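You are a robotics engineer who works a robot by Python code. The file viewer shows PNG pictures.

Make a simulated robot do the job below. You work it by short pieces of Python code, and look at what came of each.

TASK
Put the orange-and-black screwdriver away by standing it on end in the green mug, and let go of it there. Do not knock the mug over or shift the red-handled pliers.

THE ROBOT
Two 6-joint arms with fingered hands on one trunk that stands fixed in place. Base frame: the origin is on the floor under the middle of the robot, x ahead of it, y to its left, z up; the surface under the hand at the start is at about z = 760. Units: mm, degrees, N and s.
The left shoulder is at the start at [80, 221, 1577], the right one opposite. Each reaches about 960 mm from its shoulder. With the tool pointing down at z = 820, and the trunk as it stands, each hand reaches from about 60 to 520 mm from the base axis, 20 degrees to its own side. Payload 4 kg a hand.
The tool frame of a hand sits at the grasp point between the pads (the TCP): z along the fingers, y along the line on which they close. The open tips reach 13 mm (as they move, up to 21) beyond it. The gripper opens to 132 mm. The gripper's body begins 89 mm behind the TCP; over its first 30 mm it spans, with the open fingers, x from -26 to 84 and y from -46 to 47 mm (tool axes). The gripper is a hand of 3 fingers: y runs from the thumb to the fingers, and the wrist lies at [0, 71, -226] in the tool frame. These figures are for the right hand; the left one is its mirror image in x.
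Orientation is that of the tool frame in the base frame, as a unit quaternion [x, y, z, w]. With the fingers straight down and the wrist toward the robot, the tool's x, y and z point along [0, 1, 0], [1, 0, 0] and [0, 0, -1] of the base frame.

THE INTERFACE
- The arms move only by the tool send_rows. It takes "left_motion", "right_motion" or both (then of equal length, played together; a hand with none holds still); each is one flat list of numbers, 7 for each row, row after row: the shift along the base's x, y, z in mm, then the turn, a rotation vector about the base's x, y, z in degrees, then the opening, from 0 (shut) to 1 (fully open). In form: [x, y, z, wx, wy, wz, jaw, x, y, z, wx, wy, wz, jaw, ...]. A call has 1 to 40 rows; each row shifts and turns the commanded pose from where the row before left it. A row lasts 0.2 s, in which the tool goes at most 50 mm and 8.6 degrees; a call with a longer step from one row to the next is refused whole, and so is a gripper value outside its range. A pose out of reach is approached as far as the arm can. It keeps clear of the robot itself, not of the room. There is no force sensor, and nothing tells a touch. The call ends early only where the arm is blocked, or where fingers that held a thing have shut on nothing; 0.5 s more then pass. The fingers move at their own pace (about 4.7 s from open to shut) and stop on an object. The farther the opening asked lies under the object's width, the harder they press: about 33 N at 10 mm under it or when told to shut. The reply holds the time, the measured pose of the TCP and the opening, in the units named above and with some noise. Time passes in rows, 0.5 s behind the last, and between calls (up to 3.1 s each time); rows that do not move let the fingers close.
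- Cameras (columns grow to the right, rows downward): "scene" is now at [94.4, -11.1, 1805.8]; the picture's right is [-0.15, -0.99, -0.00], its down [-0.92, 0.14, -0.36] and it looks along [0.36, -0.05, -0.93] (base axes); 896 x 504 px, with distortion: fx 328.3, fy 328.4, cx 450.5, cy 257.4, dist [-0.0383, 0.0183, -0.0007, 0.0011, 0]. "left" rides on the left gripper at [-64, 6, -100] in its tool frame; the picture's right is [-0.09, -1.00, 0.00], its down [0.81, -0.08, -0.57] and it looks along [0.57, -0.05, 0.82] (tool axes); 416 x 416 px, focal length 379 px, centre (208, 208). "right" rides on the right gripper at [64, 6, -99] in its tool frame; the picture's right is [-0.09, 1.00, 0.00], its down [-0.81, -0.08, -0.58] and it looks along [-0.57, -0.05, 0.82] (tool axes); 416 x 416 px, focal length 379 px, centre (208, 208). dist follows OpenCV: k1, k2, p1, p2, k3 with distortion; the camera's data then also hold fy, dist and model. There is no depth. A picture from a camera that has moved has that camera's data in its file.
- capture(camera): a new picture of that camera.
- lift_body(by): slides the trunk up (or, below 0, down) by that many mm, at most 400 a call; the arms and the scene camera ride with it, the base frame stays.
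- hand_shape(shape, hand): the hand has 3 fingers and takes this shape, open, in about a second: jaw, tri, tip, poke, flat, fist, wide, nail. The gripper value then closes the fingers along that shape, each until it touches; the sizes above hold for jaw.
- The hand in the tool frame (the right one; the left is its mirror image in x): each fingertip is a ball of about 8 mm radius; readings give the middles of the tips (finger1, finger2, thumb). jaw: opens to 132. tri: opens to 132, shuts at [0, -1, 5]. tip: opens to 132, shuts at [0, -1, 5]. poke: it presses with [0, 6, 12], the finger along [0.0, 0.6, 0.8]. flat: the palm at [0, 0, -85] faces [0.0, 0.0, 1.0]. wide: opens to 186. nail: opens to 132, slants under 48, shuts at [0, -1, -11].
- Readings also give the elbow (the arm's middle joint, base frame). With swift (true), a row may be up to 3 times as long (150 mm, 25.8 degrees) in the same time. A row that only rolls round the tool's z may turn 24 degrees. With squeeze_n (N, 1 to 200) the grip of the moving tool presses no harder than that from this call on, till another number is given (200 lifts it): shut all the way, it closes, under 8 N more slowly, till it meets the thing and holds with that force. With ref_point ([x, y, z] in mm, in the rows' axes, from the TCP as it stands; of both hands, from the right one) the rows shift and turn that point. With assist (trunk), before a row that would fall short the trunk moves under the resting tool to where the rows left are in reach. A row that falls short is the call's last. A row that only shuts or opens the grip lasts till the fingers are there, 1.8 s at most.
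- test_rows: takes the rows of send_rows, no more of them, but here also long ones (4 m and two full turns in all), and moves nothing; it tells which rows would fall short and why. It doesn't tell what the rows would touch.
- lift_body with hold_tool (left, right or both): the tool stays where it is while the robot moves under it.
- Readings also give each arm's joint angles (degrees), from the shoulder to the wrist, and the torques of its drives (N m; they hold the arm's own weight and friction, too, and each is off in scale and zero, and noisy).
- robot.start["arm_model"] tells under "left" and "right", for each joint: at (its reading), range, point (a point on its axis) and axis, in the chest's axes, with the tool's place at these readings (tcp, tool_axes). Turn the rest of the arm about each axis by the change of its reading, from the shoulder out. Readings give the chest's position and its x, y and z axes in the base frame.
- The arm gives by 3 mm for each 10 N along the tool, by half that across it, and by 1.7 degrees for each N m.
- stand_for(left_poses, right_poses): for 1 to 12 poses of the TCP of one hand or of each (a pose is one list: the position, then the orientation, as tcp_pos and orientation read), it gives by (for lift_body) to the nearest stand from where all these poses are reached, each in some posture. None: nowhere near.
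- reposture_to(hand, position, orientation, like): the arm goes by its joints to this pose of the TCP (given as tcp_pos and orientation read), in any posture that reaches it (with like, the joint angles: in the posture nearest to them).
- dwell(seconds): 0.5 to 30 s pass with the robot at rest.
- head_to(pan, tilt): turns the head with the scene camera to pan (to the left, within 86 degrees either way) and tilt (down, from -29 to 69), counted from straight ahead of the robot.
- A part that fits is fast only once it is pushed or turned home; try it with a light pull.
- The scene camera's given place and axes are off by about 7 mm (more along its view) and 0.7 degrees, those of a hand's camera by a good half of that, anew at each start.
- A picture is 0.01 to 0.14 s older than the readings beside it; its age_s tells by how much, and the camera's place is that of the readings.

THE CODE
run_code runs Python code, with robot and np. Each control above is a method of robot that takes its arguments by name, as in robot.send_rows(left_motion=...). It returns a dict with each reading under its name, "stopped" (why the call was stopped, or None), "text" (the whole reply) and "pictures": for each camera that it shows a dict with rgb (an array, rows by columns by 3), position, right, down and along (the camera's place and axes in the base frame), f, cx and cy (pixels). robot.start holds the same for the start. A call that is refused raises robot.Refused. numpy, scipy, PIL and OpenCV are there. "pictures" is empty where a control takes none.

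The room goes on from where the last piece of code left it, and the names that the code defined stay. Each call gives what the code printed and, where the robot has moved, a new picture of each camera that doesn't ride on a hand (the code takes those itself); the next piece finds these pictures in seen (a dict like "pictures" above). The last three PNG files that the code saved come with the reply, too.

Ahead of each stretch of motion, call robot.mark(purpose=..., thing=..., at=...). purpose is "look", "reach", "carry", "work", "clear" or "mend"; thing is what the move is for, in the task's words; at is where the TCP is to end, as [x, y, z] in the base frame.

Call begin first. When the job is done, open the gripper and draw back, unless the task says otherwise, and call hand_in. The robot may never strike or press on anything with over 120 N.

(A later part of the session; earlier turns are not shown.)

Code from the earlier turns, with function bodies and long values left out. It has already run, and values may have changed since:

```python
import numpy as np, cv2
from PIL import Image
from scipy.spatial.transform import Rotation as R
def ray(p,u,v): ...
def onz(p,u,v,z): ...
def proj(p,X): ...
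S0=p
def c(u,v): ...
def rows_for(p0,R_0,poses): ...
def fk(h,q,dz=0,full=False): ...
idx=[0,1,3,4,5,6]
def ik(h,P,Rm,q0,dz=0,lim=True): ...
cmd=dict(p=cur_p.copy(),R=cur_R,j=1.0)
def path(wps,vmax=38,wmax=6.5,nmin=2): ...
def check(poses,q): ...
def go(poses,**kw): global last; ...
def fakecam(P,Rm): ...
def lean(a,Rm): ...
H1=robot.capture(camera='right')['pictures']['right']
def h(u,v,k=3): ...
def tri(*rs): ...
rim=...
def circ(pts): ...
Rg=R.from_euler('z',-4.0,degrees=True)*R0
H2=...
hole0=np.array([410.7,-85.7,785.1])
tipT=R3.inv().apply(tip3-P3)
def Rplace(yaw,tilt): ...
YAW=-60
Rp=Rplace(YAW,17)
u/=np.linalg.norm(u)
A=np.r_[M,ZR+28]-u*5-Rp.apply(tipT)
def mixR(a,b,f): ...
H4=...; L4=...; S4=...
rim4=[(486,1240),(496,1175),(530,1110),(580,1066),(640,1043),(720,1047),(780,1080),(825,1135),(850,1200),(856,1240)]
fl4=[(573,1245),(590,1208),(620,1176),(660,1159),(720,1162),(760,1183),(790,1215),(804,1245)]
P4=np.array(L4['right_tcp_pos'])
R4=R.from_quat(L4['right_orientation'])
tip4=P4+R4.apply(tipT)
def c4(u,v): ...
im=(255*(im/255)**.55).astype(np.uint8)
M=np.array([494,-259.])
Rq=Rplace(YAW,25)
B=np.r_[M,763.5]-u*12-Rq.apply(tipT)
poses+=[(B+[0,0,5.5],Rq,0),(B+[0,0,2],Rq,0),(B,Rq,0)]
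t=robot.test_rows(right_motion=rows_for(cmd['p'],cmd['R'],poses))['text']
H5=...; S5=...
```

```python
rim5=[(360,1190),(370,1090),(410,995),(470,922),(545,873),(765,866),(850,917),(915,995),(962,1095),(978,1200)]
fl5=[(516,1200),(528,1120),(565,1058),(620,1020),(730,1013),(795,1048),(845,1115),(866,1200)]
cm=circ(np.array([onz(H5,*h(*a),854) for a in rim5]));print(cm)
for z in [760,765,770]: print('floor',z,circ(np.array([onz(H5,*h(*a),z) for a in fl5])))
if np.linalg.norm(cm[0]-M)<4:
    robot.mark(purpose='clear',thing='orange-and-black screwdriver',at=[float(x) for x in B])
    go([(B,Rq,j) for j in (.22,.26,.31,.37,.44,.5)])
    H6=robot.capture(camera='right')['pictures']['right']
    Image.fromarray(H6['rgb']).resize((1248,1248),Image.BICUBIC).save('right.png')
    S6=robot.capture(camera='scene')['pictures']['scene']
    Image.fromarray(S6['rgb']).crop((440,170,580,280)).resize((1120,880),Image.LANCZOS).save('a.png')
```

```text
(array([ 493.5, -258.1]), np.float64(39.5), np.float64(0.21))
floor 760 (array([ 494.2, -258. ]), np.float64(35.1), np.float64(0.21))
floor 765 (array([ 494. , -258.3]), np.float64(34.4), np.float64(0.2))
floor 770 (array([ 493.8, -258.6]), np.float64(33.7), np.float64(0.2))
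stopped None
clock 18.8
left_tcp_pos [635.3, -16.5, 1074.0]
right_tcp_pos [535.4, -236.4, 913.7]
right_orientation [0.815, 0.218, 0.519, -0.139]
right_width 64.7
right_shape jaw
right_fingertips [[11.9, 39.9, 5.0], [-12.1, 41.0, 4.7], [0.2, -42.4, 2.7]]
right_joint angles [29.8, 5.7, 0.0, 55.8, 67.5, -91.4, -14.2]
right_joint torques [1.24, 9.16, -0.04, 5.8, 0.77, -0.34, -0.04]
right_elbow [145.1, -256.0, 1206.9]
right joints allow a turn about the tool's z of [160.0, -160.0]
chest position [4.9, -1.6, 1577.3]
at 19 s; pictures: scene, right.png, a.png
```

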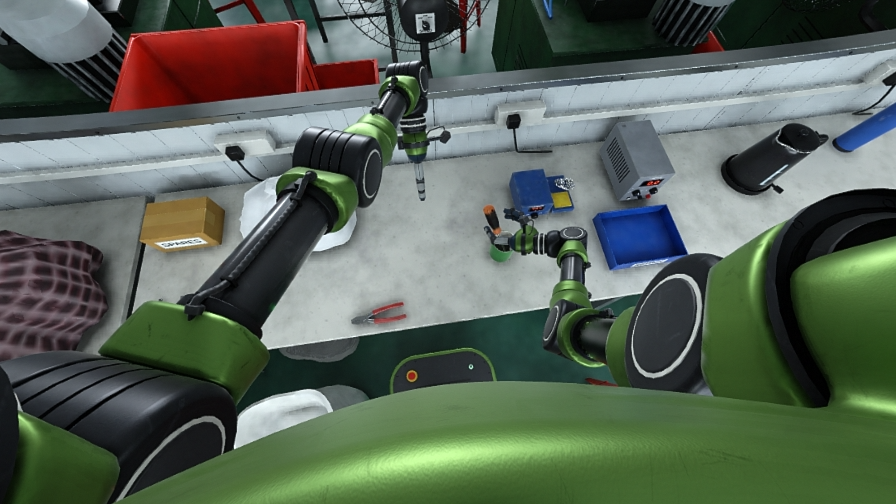

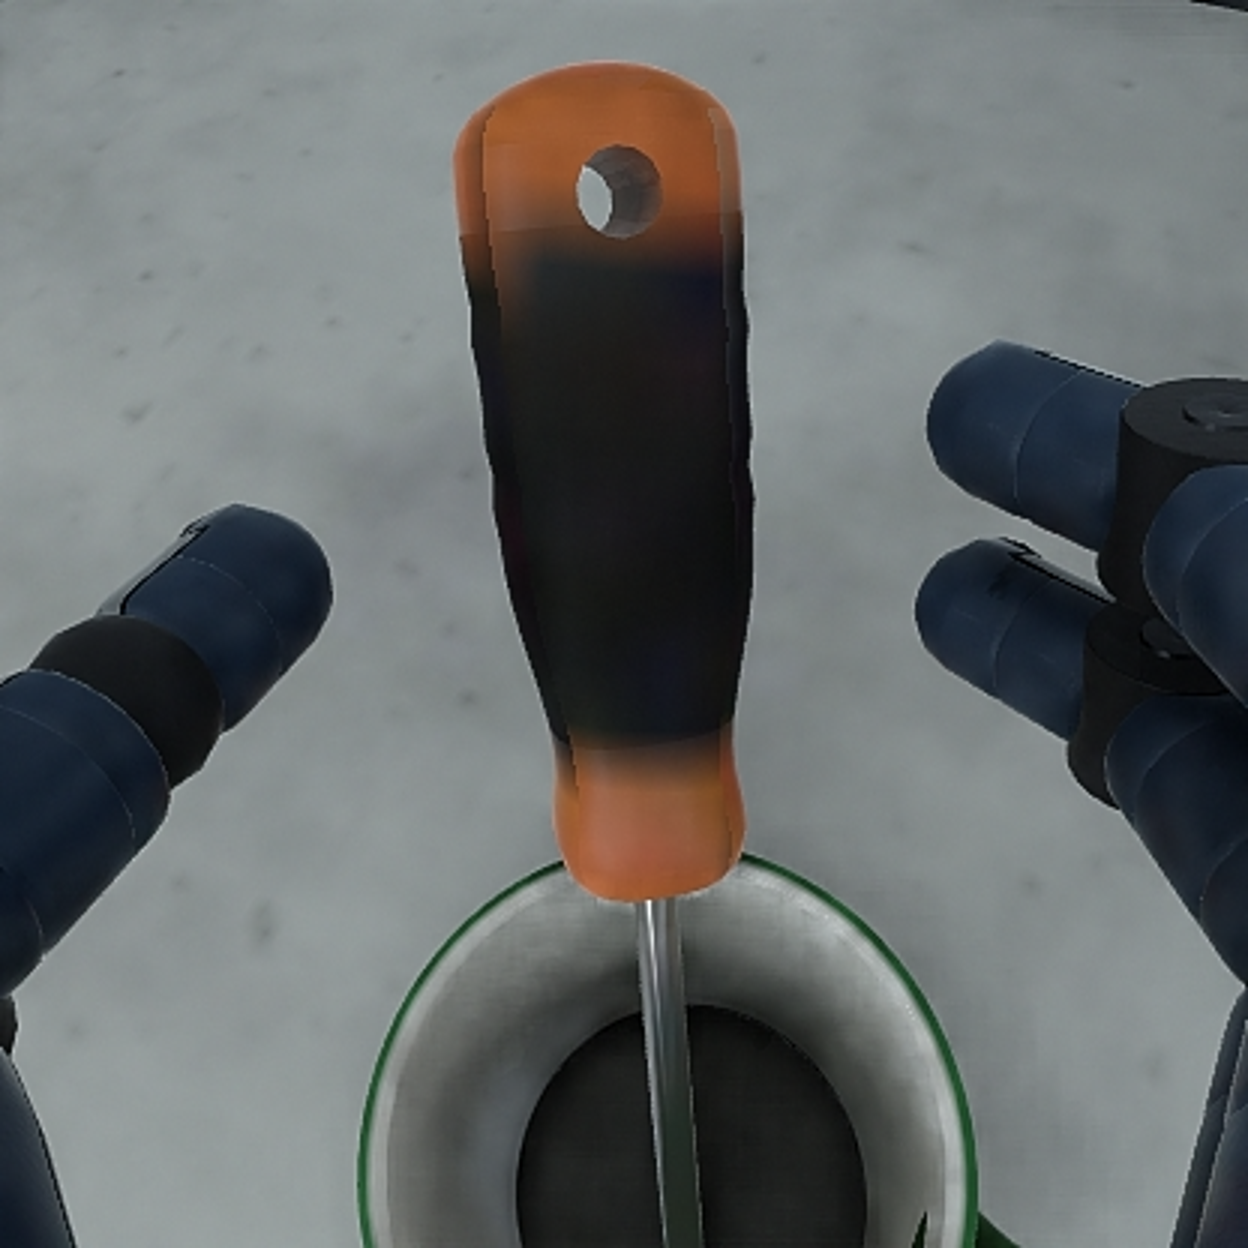

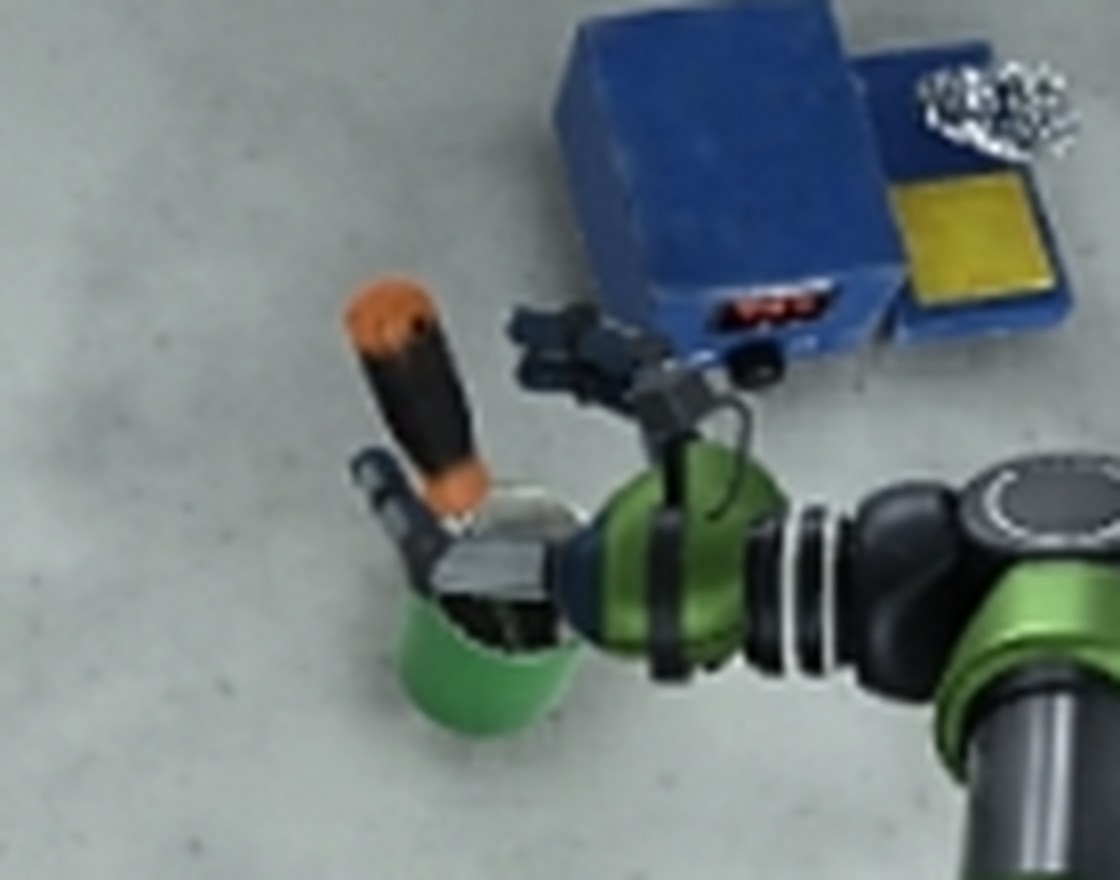

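```python
def bywidth(H,a,b,w):
    o,d1=ray(H,*h(*a));_,d2=ray(H,*h(*b))
    ang=np.arccos(d1@d2);d=(d1+d2)/np.linalg.norm(d1+d2)
    return o+d*(w/2)/np.sin(ang/2)
def su(X): return np.array([(X[:2]-M)@u[:2],np.cross(np.r_[X[:2]-M,0],u)[2],X[2]])
# calibrate widths on H2
for w in (31,32,33): print(w,bywidth(H2,(473,165),(737,145),w),bywidth(H2,(530,490),(747,470),w))
for w in (25,26,27): print(w,bywidth(H2,(583,690),(740,680),w))
for nm,H,pts in [('H4',H4,[((401,280),(796,255)),((492,690),(787,665)),((560,915),(762,900))]),('H5',H5,[((398,270),(789,245)),((488,690),(784,665)),((557,925),(762,910))]),('H6',H6,[((454,165),(738,145)),((500,545),(753,525)),((555,835),(745,820))])]:
    X=[bywidth(H,*p_,w) for p_,w in zip(pts,(33,32.5,26.7))]
    d=X[0]-X[2];print(nm,[su(x) for x in X],np.linalg.norm(d),np.degrees(np.arccos(d[2]/np.linalg.norm(d))))
S6c=dict(S6);S6c['position']=S6['position']+np.array([7,-19,0])
for n,a,b in [('hole',(420,325),(619,191)),('collar',(457,485),(650,828)),('butt',(392,318),(596,155))]:
    X,e=tri(ray(S6c,*c4(*a)),ray(H6,*h(*b)));print(n,su(X),e)
H7=robot.capture(camera='right')['pictures']['right']
print(np.abs(cv2.GaussianBlur(H7['rgb'],(0,0),2).astype(int)-cv2.GaussianBlur(H6['rgb'],(0,0),2)).max())
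```

```text
31 [409.1 -78.2 780.9] [ 405.9 -123.1  777.4]
32 [408.9 -79.2 776.3] [ 405.6 -125.5  772.7]
33 [408.7 -80.2 771.7] [ 405.2 -128.   768.1]
25 [ 403.8 -158.8  779.6]
26 [ 403.3 -163.2  773.9]
27 [ 402.8 -167.7  768.1]
H4 [array([  36.1,    8.5, 1070.4]), array([  25.7,    8. , 1024.7]), array([ 15.7,   7.5, 985.8])] 87.01987742828466 13.618869492211106
H5 [array([ 60.5,   2. , 946.3]), array([ 42.4,   1.5, 903. ]), array([ 25.6,   1.1, 867. ])] 86.64873642553205 23.775734296160362
H6 [array([ 98.3,   1.2, 926.7]), array([ 67.6,   0.7, 893.1]), array([ 39.5,   0.2, 861.4])] 87.8875158633469 42.03168545340763
hole [ 78.2   4.1 937.8] [0.0, 0.0]
collar [ 38.5   0.6 866.8] [1.0, 1.0]
butt [ 89.3   0.9 932.9] [1.0, 1.0]
11
at 19 s; pictures: none, as the robot has not moved
```

```python
def atdepth(H,uv,dep):
    o,d=ray(H,*h(*uv));return o+d*dep/(d@H['along'])
d2=(hole0-H2['position'])@H2['along']
print(su(atdepth(H5,(635,375),d2*76/112)),su(atdepth(H6,(619,191),d2*76/86)))
S5c=dict(S5);S5c['position']=S5['position']+np.array([7,-19,0])
for n,a,b in [('collar',(486,503),(660,918)),('butt',(460,352),(594,258))]:
    X,e=tri(ray(S5c,*c4(*a)),ray(H5,*h(*b)));print(n,su(X),e)
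print('tcp',su(np.array(last['right_tcp_pos'])),su(cmd['p']))
tv=np.cross(u,[0,0,1])
def us(s,t,z): return np.r_[M,0]+u*s+tv*t+[0,0,z]
print(su(us(10,5,800)))
Rr=Rplace(YAW,41)
G2=us(74,0.3,902.5)
poses=path([(G2,Rr,.42)],vmax=10,wmax=4)
check(poses,np.array(last['right_joint angles']))
```

```text
[ 47.8   4.9 945.4] [ 83.2   4.  933.7]
collar [ 24.3   1.5 873.6] [0.5, 0.5]
butt [ 56.3   2.3 950. ] [0.0, 0.0]
tcp [ 47.2   1.1 913.7] [ 45.6   0.9 914.6]
[ 10.   5. 800.]
[ 535. -236.  914.] [ 29.4   6.3   0.   55.5  66.9 -91.1 -13.2] 0.0 0.49
[ 540. -233.  912.] [ 27.9   6.3   0.   57.1  65.4 -90.2  -9.3] 0.0 0.48
[ 546. -230.  909.] [ 26.    6.6   0.   58.8  63.2 -89.1  -4.1] 0.0 0.46
[ 552. -226.  906.] [ 24.    7.3   0.   59.9  60.8 -88.2   0.9] 0.0 0.44
[ 557. -223.  903.] [ 22.5   7.9   0.   60.3  59.1 -87.7   4.6] 0.0 0.42
[ 558. -222.  902.] [ 22.    8.2   0.   60.4  58.4 -87.5   5.8] 0.0 0.42
every row is in reach
right fingertips at the last pose, as now bent (base frame): [[590.0, -253.0, 908.0], [577.0, -261.0, 890.0], [541.0, -185.0, 900.0]]
at 19 s; pictures: scene
```

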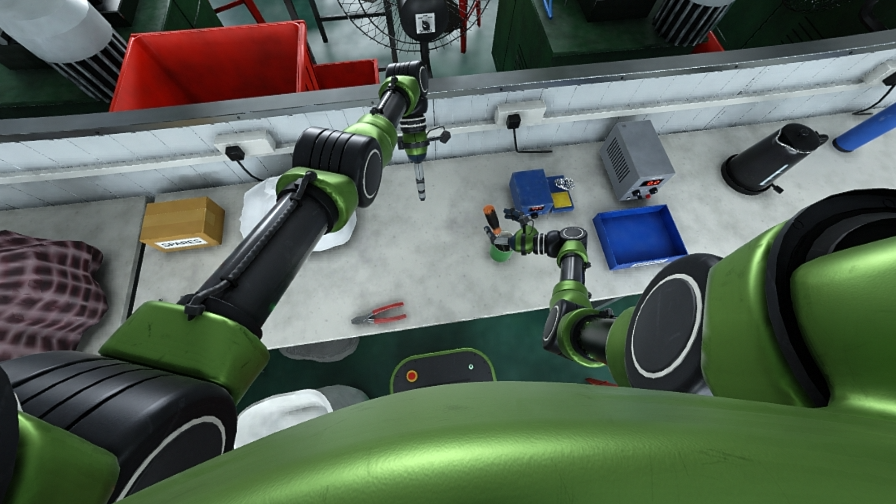

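```python
Rr=Rplace(YAW,40)
G2=us(71.5,0.5,902.5)
poses=path([(G2,Rr,.40)],vmax=10,wmax=4)+[(G2,Rr,0.0)]
robot.mark(purpose='mend',thing='orange-and-black screwdriver hooked on the rim of the green mug',at=[float(x) for x in G2])
go(poses,squeeze_n=25);L8=last
H8=robot.capture(camera='right')['pictures']['right']
Image.fromarray(H8['rgb']).resize((1248,1248),Image.BICUBIC).save('right.png')
S8=robot.capture(camera='scene')['pictures']['scene']
Image.fromarray(S8['rgb']).crop((440,170,580,280)).resize((1120,880),Image.LANCZOS).save('a.png')
```

```text
stopped None
clock 22.5
left_tcp_pos [635.5, -16.5, 1073.9]
right_tcp_pos [558.0, -223.8, 900.3]
right_orientation [0.876, 0.234, 0.408, -0.108]
right_width 28.1
right_shape jaw
right_fingertips [[11.8, 22.1, 4.8], [-12.3, 20.7, 4.3], [-1.0, -19.6, 1.6]]
right_joint angles [22.5, 7.3, 0.0, 61.1, 59.0, -87.6, 4.6]
right_joint torques [1.24, 10.34, -0.19, 6.38, 0.74, -0.27, -0.04]
right_elbow [160.3, -254.0, 1207.8]
right joints allow a turn about the tool's z of [150.0, -190.0]
chest position [5.1, -1.5, 1577.3]
at 23 s; pictures: scene, right.png, a.png
```

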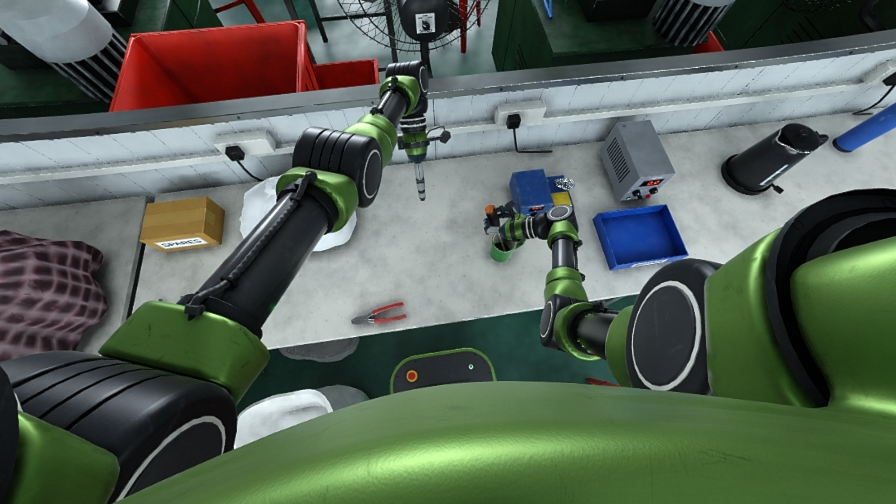

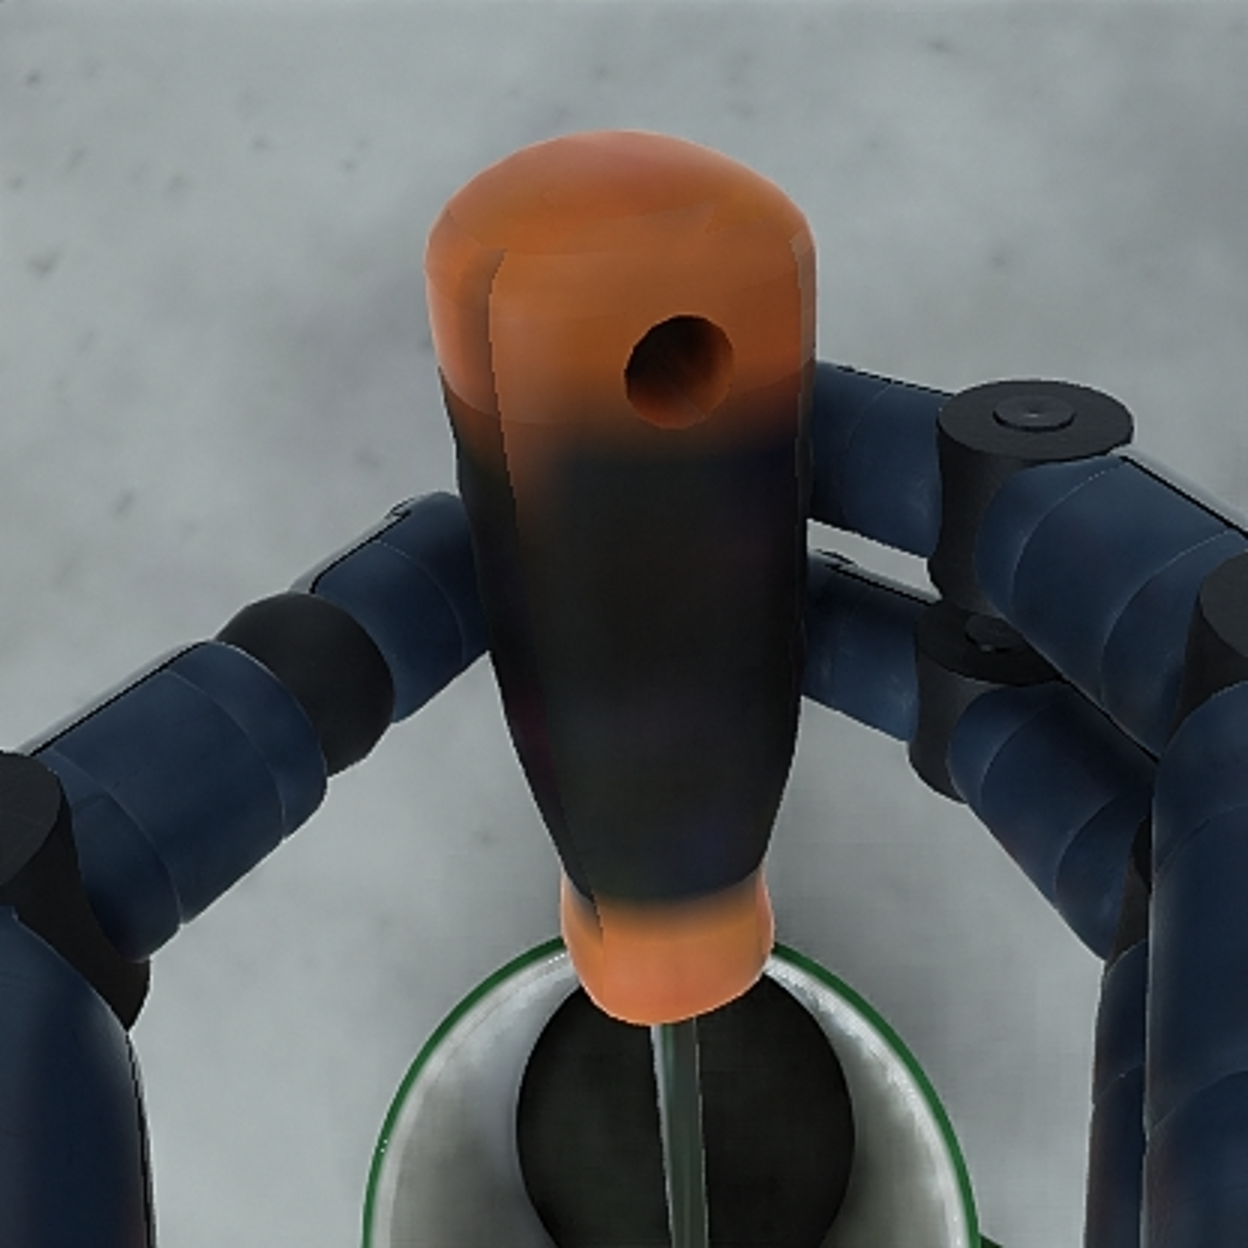

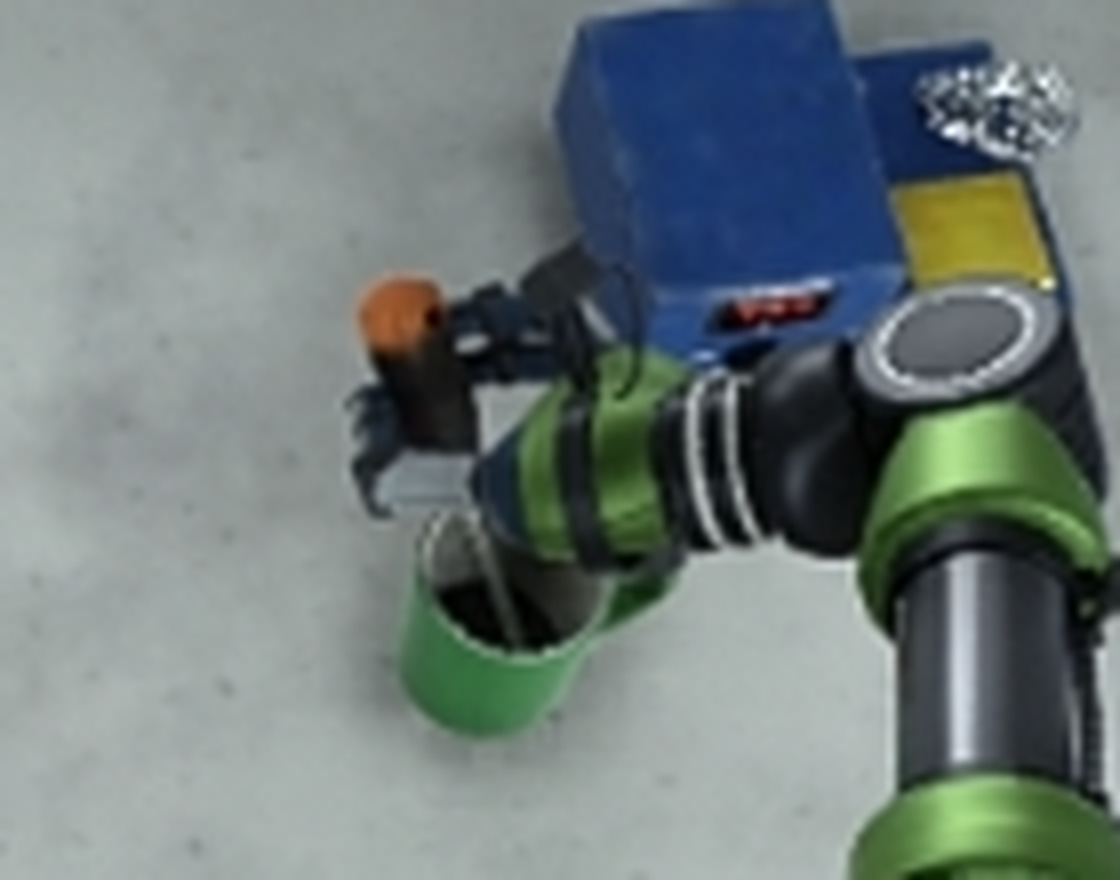

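```python
def axis(H,pts):
    X=[bywidth(H,*p_,w) for p_,w in zip(pts,(33,32.5,26.7))]
    d=X[0]-X[2];L=np.linalg.norm(d);d/=L
    tip=X[2]-110*d
    print([su(x) for x in X],round(L,1),'lean',np.degrees(np.arccos(d[2])).round(1),'tip',su(tip))
    return X,d,tip
X4,d4,t4=axis(H4,[((401,280),(796,255)),((492,690),(787,665)),((560,915),(762,900))]);print(su(tip4))
X8,d8,t8=axis(H8,[((425,265),(815,250)),((501,700),(803,680)),((561,935),(774,920))])
P8=np.array(L8['right_tcp_pos']);R8=R.from_quat(L8['right_orientation'])
print(R8.inv().apply(t8-P8),R8.inv().apply(d8),R4.inv().apply(t4-P4),tipT)
rim8=[(364,1240),(380,1145),(420,1060),(480,987),(555,940),(785,947),(860,1000),(925,1085),(965,1170),(980,1240)]
fl8=[(516,1130),(530,1058),(575,995),(775,980),(825,1035),(854,1130),(845,1200),(825,1243),(540,1243),(523,1195)]
for z in (850,854,858): print(z,circ(np.array([onz(H8,*h(*a),z) for a in rim8])))
for z in [755,760,765,770]: print('floor',z,circ(np.array([onz(H8,*h(*a),z) for a in fl8])),circ(np.array([onz(H5,*h(*a),z) for a in fl5])))
# shaft line in scene view meets the lean plane
def onplane(S,uv,t=0):
    Sc=dict(S);Sc['position']=S['position']+np.array([7,-19,0]);o,d=ray(Sc,*c4(*uv))
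    return o+d*((np.r_[M,0]-o)@tv+t)/(d@tv)
print(su(onplane(S8,(478,535))),su(onplane(S8,(518,645))))
```

```text
[array([  36.1,    8.5, 1070.4]), array([  25.7,    8. , 1024.7]), array([ 15.7,   7.5, 985.8])] 87.0 lean 13.6 tip [-10.2   6.2 878.9]
[ -8.    5.5 878.5]
[array([ 91.7,   5.7, 929.8]), array([ 61. ,   4.7, 894.9]), array([ 36.1,   3.7, 867.9])] 83.2 lean 42.0 tip [-37.5   1.1 786.1]
[-158.5   -0.3  -11. ] [1. 0. 0.] [-161.5   -0.2    9.4] [-161.3   -0.9   11.6]
850 (array([ 491.2, -260.7]), np.float64(40.4), np.float64(0.26))
854 (array([ 492.1, -260.4]), np.float64(39.5), np.float64(0.26))
858 (array([ 493. , -260.1]), np.float64(38.5), np.float64(0.25))
floor 755 (array([ 489.1, -262. ]), np.float64(36.2), np.float64(0.49)) (array([ 494.4, -257.7]), np.float64(35.8), np.float64(0.21))
floor 760 (array([ 489.9, -261.7]), np.float64(35.5), np.float64(0.48)) (array([ 494.2, -258. ]), np.float64(35.1), np.float64(0.21))
floor 765 (array([ 490.7, -261.5]), np.float64(34.8), np.float64(0.47)) (array([ 494. , -258.3]), np.float64(34.4), np.float64(0.2))
floor 770 (array([ 491.5, -261.2]), np.float64(34.1), np.float64(0.46)) (array([ 493.8, -258.6]), np.float64(33.7), np.float64(0.2))
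[ 22.6   0.  849.6] [-12.5  -0.  800.8]
at 23 s; pictures: none, as the robot has not moved
```

```python
colT=R8.inv().apply(X8[2]-P8); tipT2=np.array([-159.5,-.3,-8.])
off=cmd['p']-P8;print(off)
def bycollar(s,t,z,tilt):
    Rm=Rplace(YAW,tilt);return (us(s,t,z)-Rm.apply(colT)+off,Rm,0)
poses=path([bycollar(27,2.5,872,33),bycollar(19.5,1.5,869,28.5),bycollar(19,1.5,861,28.5)],vmax=5,wmax=2.5)
for P,Rm,j in poses: print(su(P-off+Rm.apply(colT)),su(P-off+Rm.apply(tipT2)))
robot.mark(purpose='mend',thing='orange-and-black screwdriver stood on the floor of the green mug',at=[float(x) for x in poses[-1][0]])
go(poses);L9=last
H9=robot.capture(camera='right')['pictures']['right']
Image.fromarray(H9['rgb']).resize((1248,1248),Image.BICUBIC).save('right.png')
S9=robot.capture(camera='scene')['pictures']['scene']
Image.fromarray(S9['rgb']).crop((440,170,580,280)).resize((1120,880),Image.LANCZOS).save('a.png')
```

```text
[-1.8  0.1  2.2]
[ 35.5   3.7 868.6] [-35.4   1.1 783.3]
[ 33.5   3.4 870.4] [-34.9   0.9 783.1]
[ 30.7   3.  872.1] [-34.4   0.5 782.2]
[ 27.7   2.6 872.2] [-34.   0. 780.]
[ 23.8   2.1 870.8] [-33.7  -0.5 776. ]
[ 20.1   1.6 869.3] [-33.8  -1.  772.3]
[ 19.2   1.5 867.2] [-34.2  -1.  770. ]
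[ 19.    1.5 862.7] [-34.4  -1.  765.5]
[ 19.    1.5 861. ] [-34.4  -1.  763.8]
stopped None
clock 24.6
left_tcp_pos [635.3, -15.9, 1073.7]
right_tcp_pos [537.0, -234.0, 903.1]
right_orientation [0.831, 0.222, 0.493, -0.129]
right_width 26.9
right_shape jaw
right_fingertips [[12.2, 20.5, 5.4], [-12.2, 20.1, 5.4], [-0.5, -19.7, 2.9]]
right_joint angles [28.5, 6.0, 0.0, 55.9, 65.4, -89.8, -11.3]
right_joint torques [1.11, 6.06, 0.36, 3.55, -0.34, -0.1, 0.37]
right_elbow [147.5, -257.3, 1207.5]
right joints allow a turn about the tool's z of [160.0, -160.0]
chest position [5.0, -0.1, 1577.7]
at 25 s; pictures: scene, right.png, a.png
```

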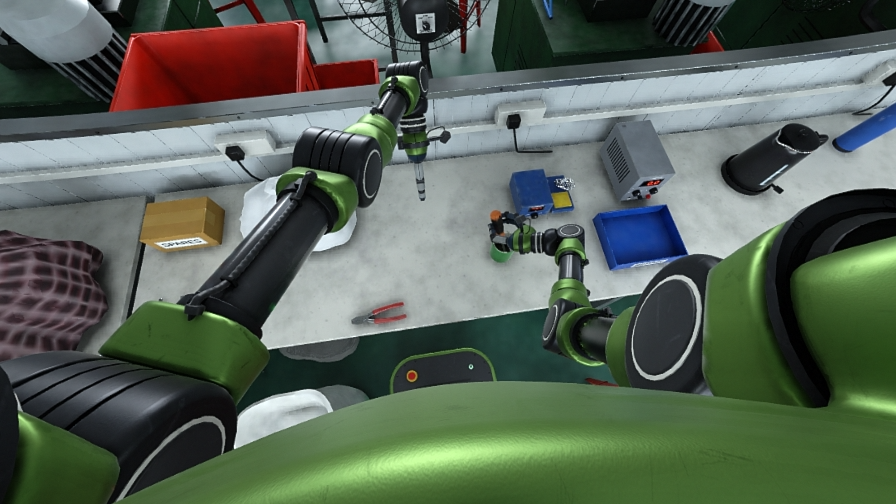

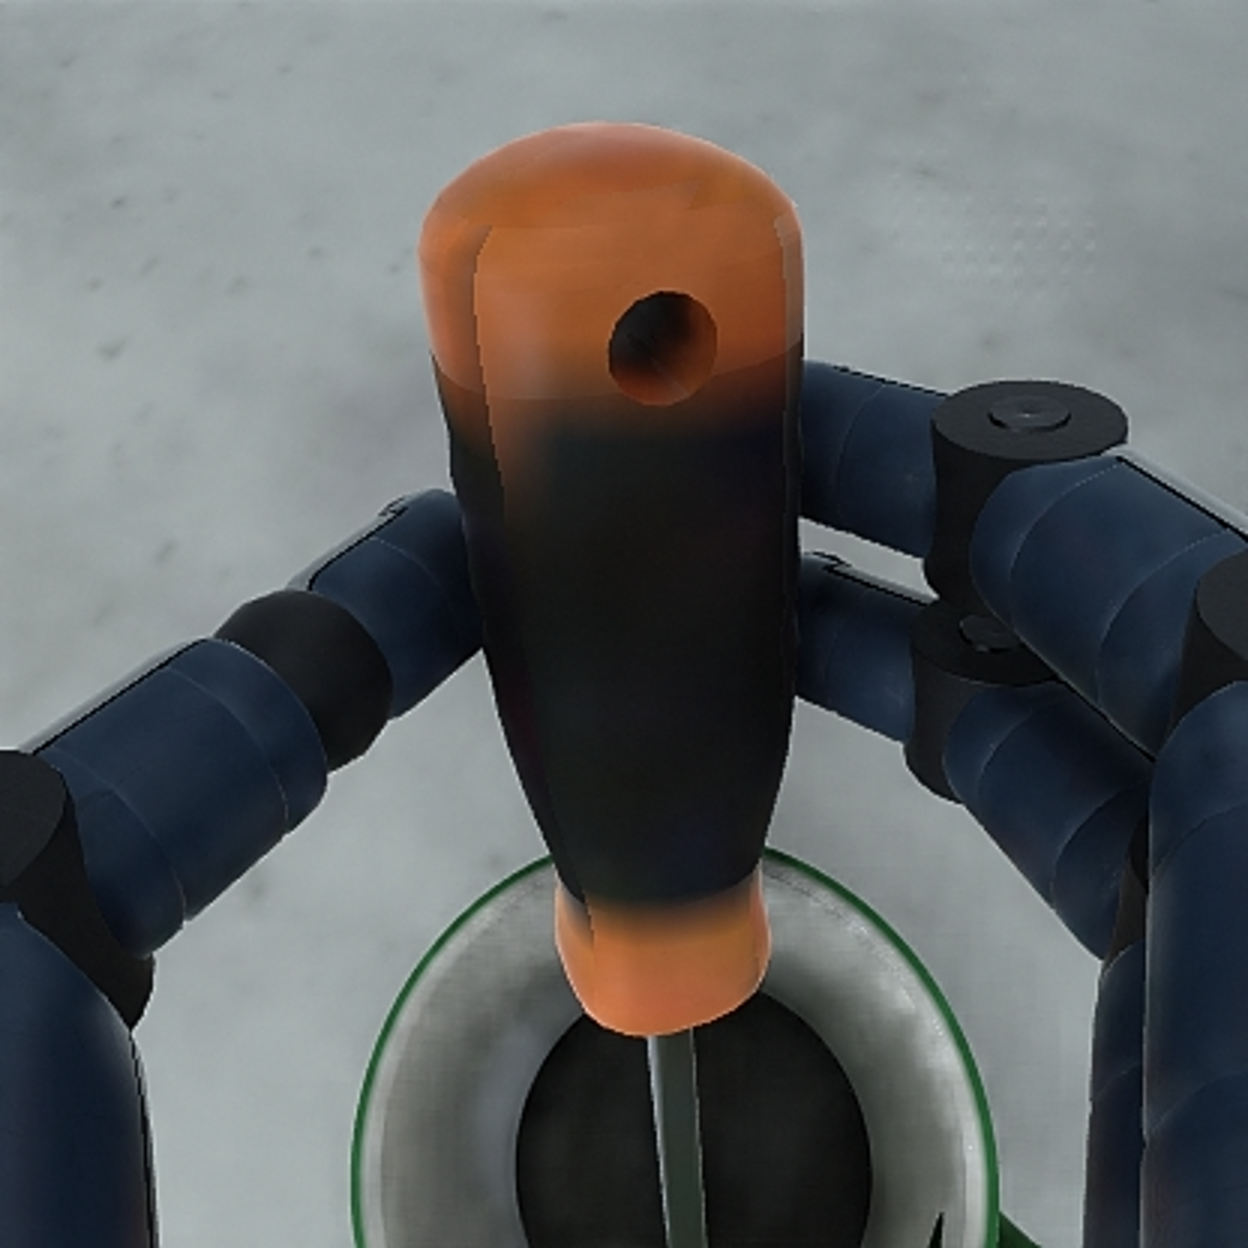

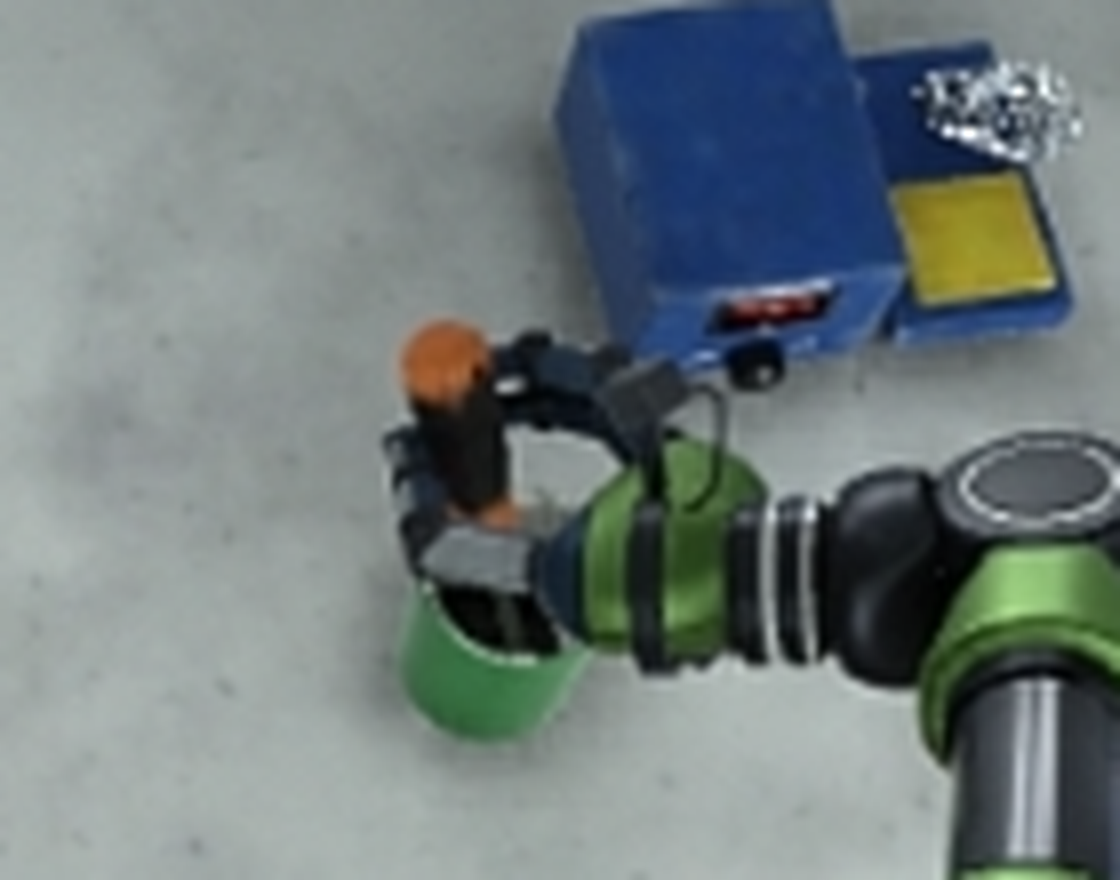

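```python
X9,d9,t9=axis(H9,[((418,255),(803,235)),((497,700),(797,680)),((556,940),(771,925))])
rim9=[(351,1190),(362,1090),(405,985),(470,908),(545,858),(775,851),(860,904),(930,990),(980,1095),(1000,1200)]
fl9=[(516,1170),(532,1085),(578,1020),(765,994),(825,1040),(862,1110),(872,1170),(862,1240),(528,1243)]
for z in (850,854,858):
    cc=circ(np.array([onz(H9,*h(*a),z) for a in rim9]));print(z,cc,su(np.r_[cc[0],z]))
for z in [755,760,765,770]:
    cc=circ(np.array([onz(H9,*h(*a),z) for a in fl9]));print('floor',z,cc,su(np.r_[cc[0],z]))
# force estimate from torque change
q=np.array(L9['right_joint angles']);P,Rm,pts=fk('right',q,full=True)
J=[]
for i in idx:
    qq=q.copy();qq[i]+=.1;P2,R2=fk('right',qq);J.append(np.r_[(P2-P)/1000,(R2*Rm.inv()).as_rotvec()]/np.radians(.1))
J=np.array(J);dt=(np.array(L9['right_joint torques'])-np.array([1.24,9.16,-.04,5.8,.77,-.34,-.04]))[idx]
print(J.round(2).tolist(),dt,np.linalg.lstsq(J[:,:3],-dt,rcond=None)[0])
```

```text
[array([ 65.9,   0.6, 934.6]), array([ 41.3,  -0.2, 894. ]), array([ 21. ,  -1.1, 864.4])] 83.3 lean 32.6 tip [-38.2  -3.3 771.8]
850 (array([ 490.2, -257.7]), np.float64(40.5), np.float64(0.34)) [ -2.6  -3.1 850. ]
854 (array([ 490.2, -257.9]), np.float64(39.5), np.float64(0.33)) [ -2.7  -2.9 854. ]
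858 (array([ 490.2, -258.1]), np.float64(38.5), np.float64(0.33)) [ -2.9  -2.7 858. ]
floor 755 (array([ 490.8, -258.2]), np.float64(35.8), np.float64(0.14)) [ -2.3  -2.3 755. ]
floor 760 (array([ 490.8, -258.3]), np.float64(35.1), np.float64(0.14)) [ -2.4  -2.2 760. ]
floor 765 (array([ 490.8, -258.5]), np.float64(34.4), np.float64(0.14)) [ -2.5  -2.  765. ]
floor 770 (array([ 490.8, -258.7]), np.float64(33.7), np.float64(0.13)) [ -2.6  -1.9 770. ]
[[-0.01, -0.45, -0.0, 0.0, -0.0, -1.0], [0.59, -0.32, 0.41, -0.48, -0.88, -0.0], [0.27, -0.14, 0.33, -0.48, -0.88, -0.0], [0.12, 0.02, 0.18, 0.78, -0.42, -0.47], [0.15, -0.17, -0.07, -0.57, -0.16, -0.8], [-0.04, -0.02, -0.08, 0.26, 0.89, -0.37]] [-0.1 -3.1 -2.2 -1.1  0.2  0.4] [ 1.1 -0.3  5.8]
at 25 s; pictures: none, as the robot has not moved
```

```python
robot.mark(purpose='clear',thing='orange-and-black screwdriver',at=[float(x) for x in cmd['p']])
go([(cmd['p'],cmd['R'],j) for j in (.21,.25,.30,.36,.43,.5)])
H10=robot.capture(camera='right')['pictures']['right']
Image.fromarray(H10['rgb']).resize((1248,1248),Image.BICUBIC).save('right.png')
S10=robot.capture(camera='scene')['pictures']['scene']
Image.fromarray(S10['rgb']).crop((440,170,580,280)).resize((1120,880),Image.LANCZOS).save('a.png')
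```

```text
stopped None
clock 27.2
left_tcp_pos [635.1, -15.0, 1074.0]
right_tcp_pos [536.3, -234.4, 901.2]
right_orientation [0.832, 0.222, 0.491, -0.131]
right_width 64.9
right_shape jaw
right_fingertips [[11.7, 40.0, 5.2], [-11.1, 40.8, 4.3], [0.7, -41.6, 4.5]]
right_joint angles [28.5, 6.1, 0.0, 55.6, 65.2, -89.8, -11.4]
right_joint torques [1.32, 9.27, -0.25, 5.86, 0.69, -0.34, -0.07]
right_elbow [145.0, -257.7, 1208.0]
right joints allow a turn about the tool's z of [160.0, -160.0]
chest position [4.2, -1.7, 1576.6]
at 27 s; pictures: scene, right.png, a.png
```

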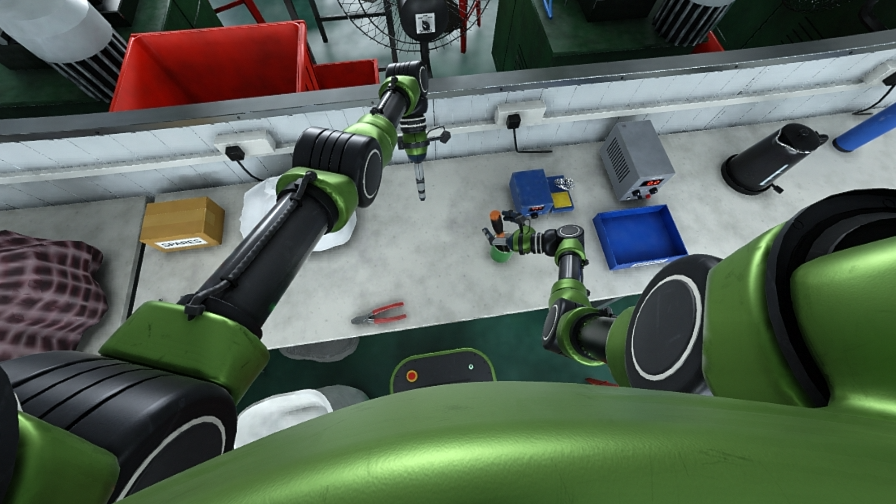

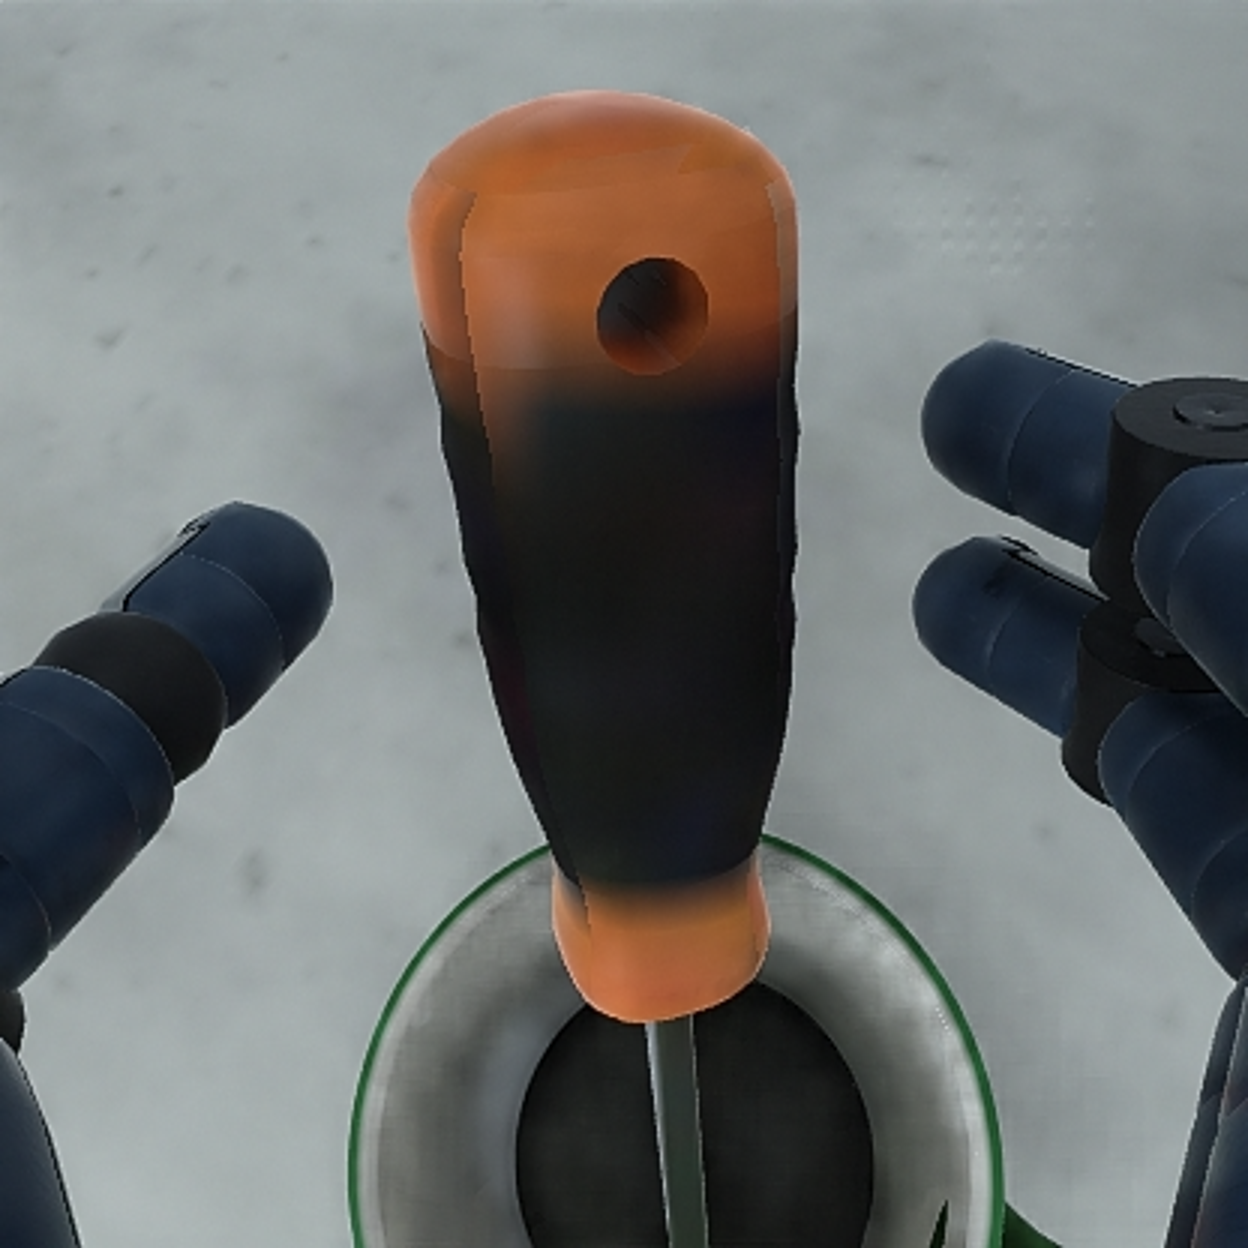

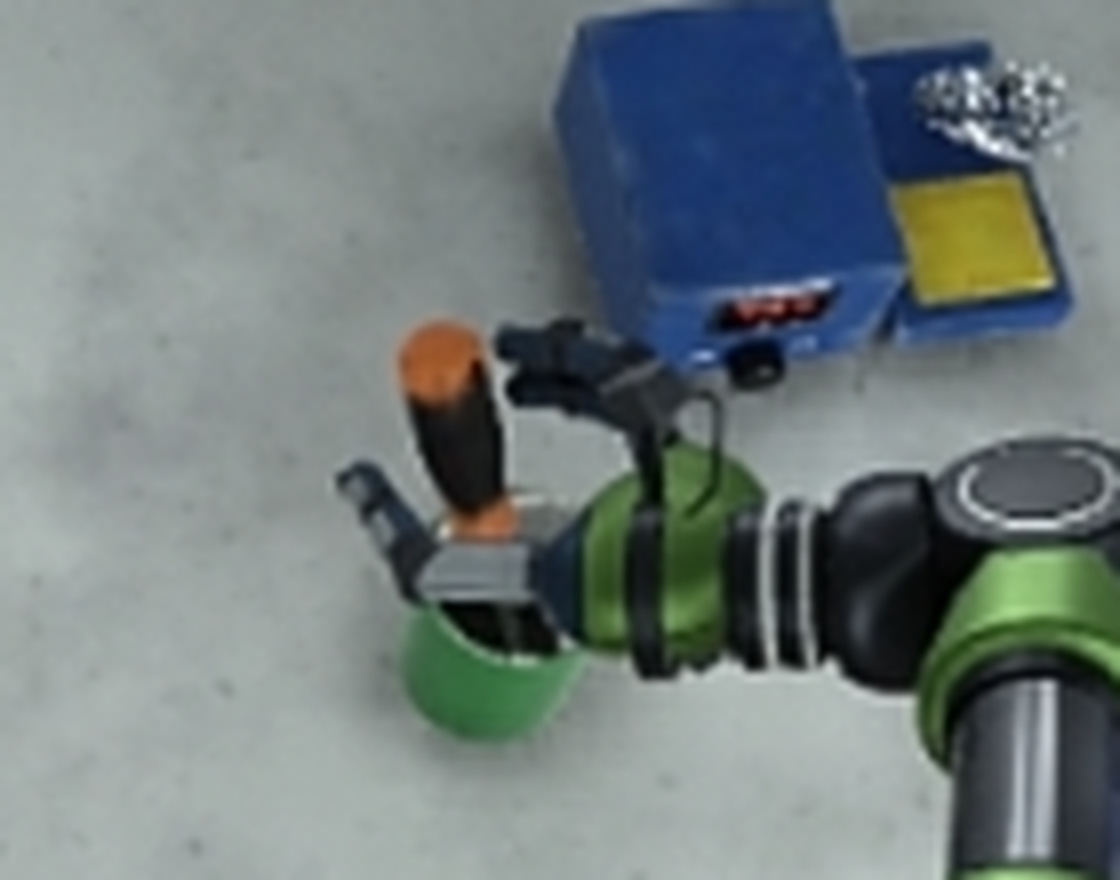

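```python
E=cmd['p']-cmd['R'].apply([0,0,140])+[0,0,10]
poses=path([(E,cmd['R'],1.0)],vmax=18)
t=robot.test_rows(right_motion=rows_for(cmd['p'],cmd['R'],poses))['text'];print(t)
if t.startswith('every'):
    robot.mark(purpose='clear',thing='orange-and-black screwdriver',at=[float(x) for x in E])
    go(poses)
    H11=robot.capture(camera='right')['pictures']['right']
    Image.fromarray(H11['rgb']).resize((1248,1248),Image.BICUBIC).save('right.png')
    S11=robot.capture(camera='scene')['pictures']['scene']
    Image.fromarray(S11['rgb']).crop((440,170,580,280)).resize((1120,880),Image.LANCZOS).save('a.png')
    Image.fromarray(np.vstack([S0['rgb'][290:335,340:420],S11['rgb'][290:335,340:420]])).resize((640,720),Image.LANCZOS).save('b.png')
```

```text
every row is in reach
right fingertips at the last pose, as now bent (base frame): [[458.0, -326.0, 987.0], [448.0, -331.0, 966.0], [411.0, -258.0, 977.0]]
stopped None
clock 29.7
left_tcp_pos [634.7, -14.7, 1074.2]
right_tcp_pos [429.0, -295.3, 979.9]
right_orientation [0.832, 0.222, 0.491, -0.131]
right_width 132.0
right_shape jaw
right_fingertips [[12.4, 74.1, 6.0], [-12.0, 74.2, 5.5], [0.5, -75.4, 4.6]]
right_joint angles [48.0, -7.7, 0.0, 85.4, 59.5, -113.4, -5.7]
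right_joint torques [1.57, 4.6, -0.4, 6.52, 0.73, -0.39, -0.11]
right_elbow [69.9, -212.1, 1200.8]
right joints allow a turn about the tool's z of [160.0, -140.0]
chest position [4.4, -1.7, 1577.5]
at 30 s; pictures: scene, right.png, a.png, b.png
```

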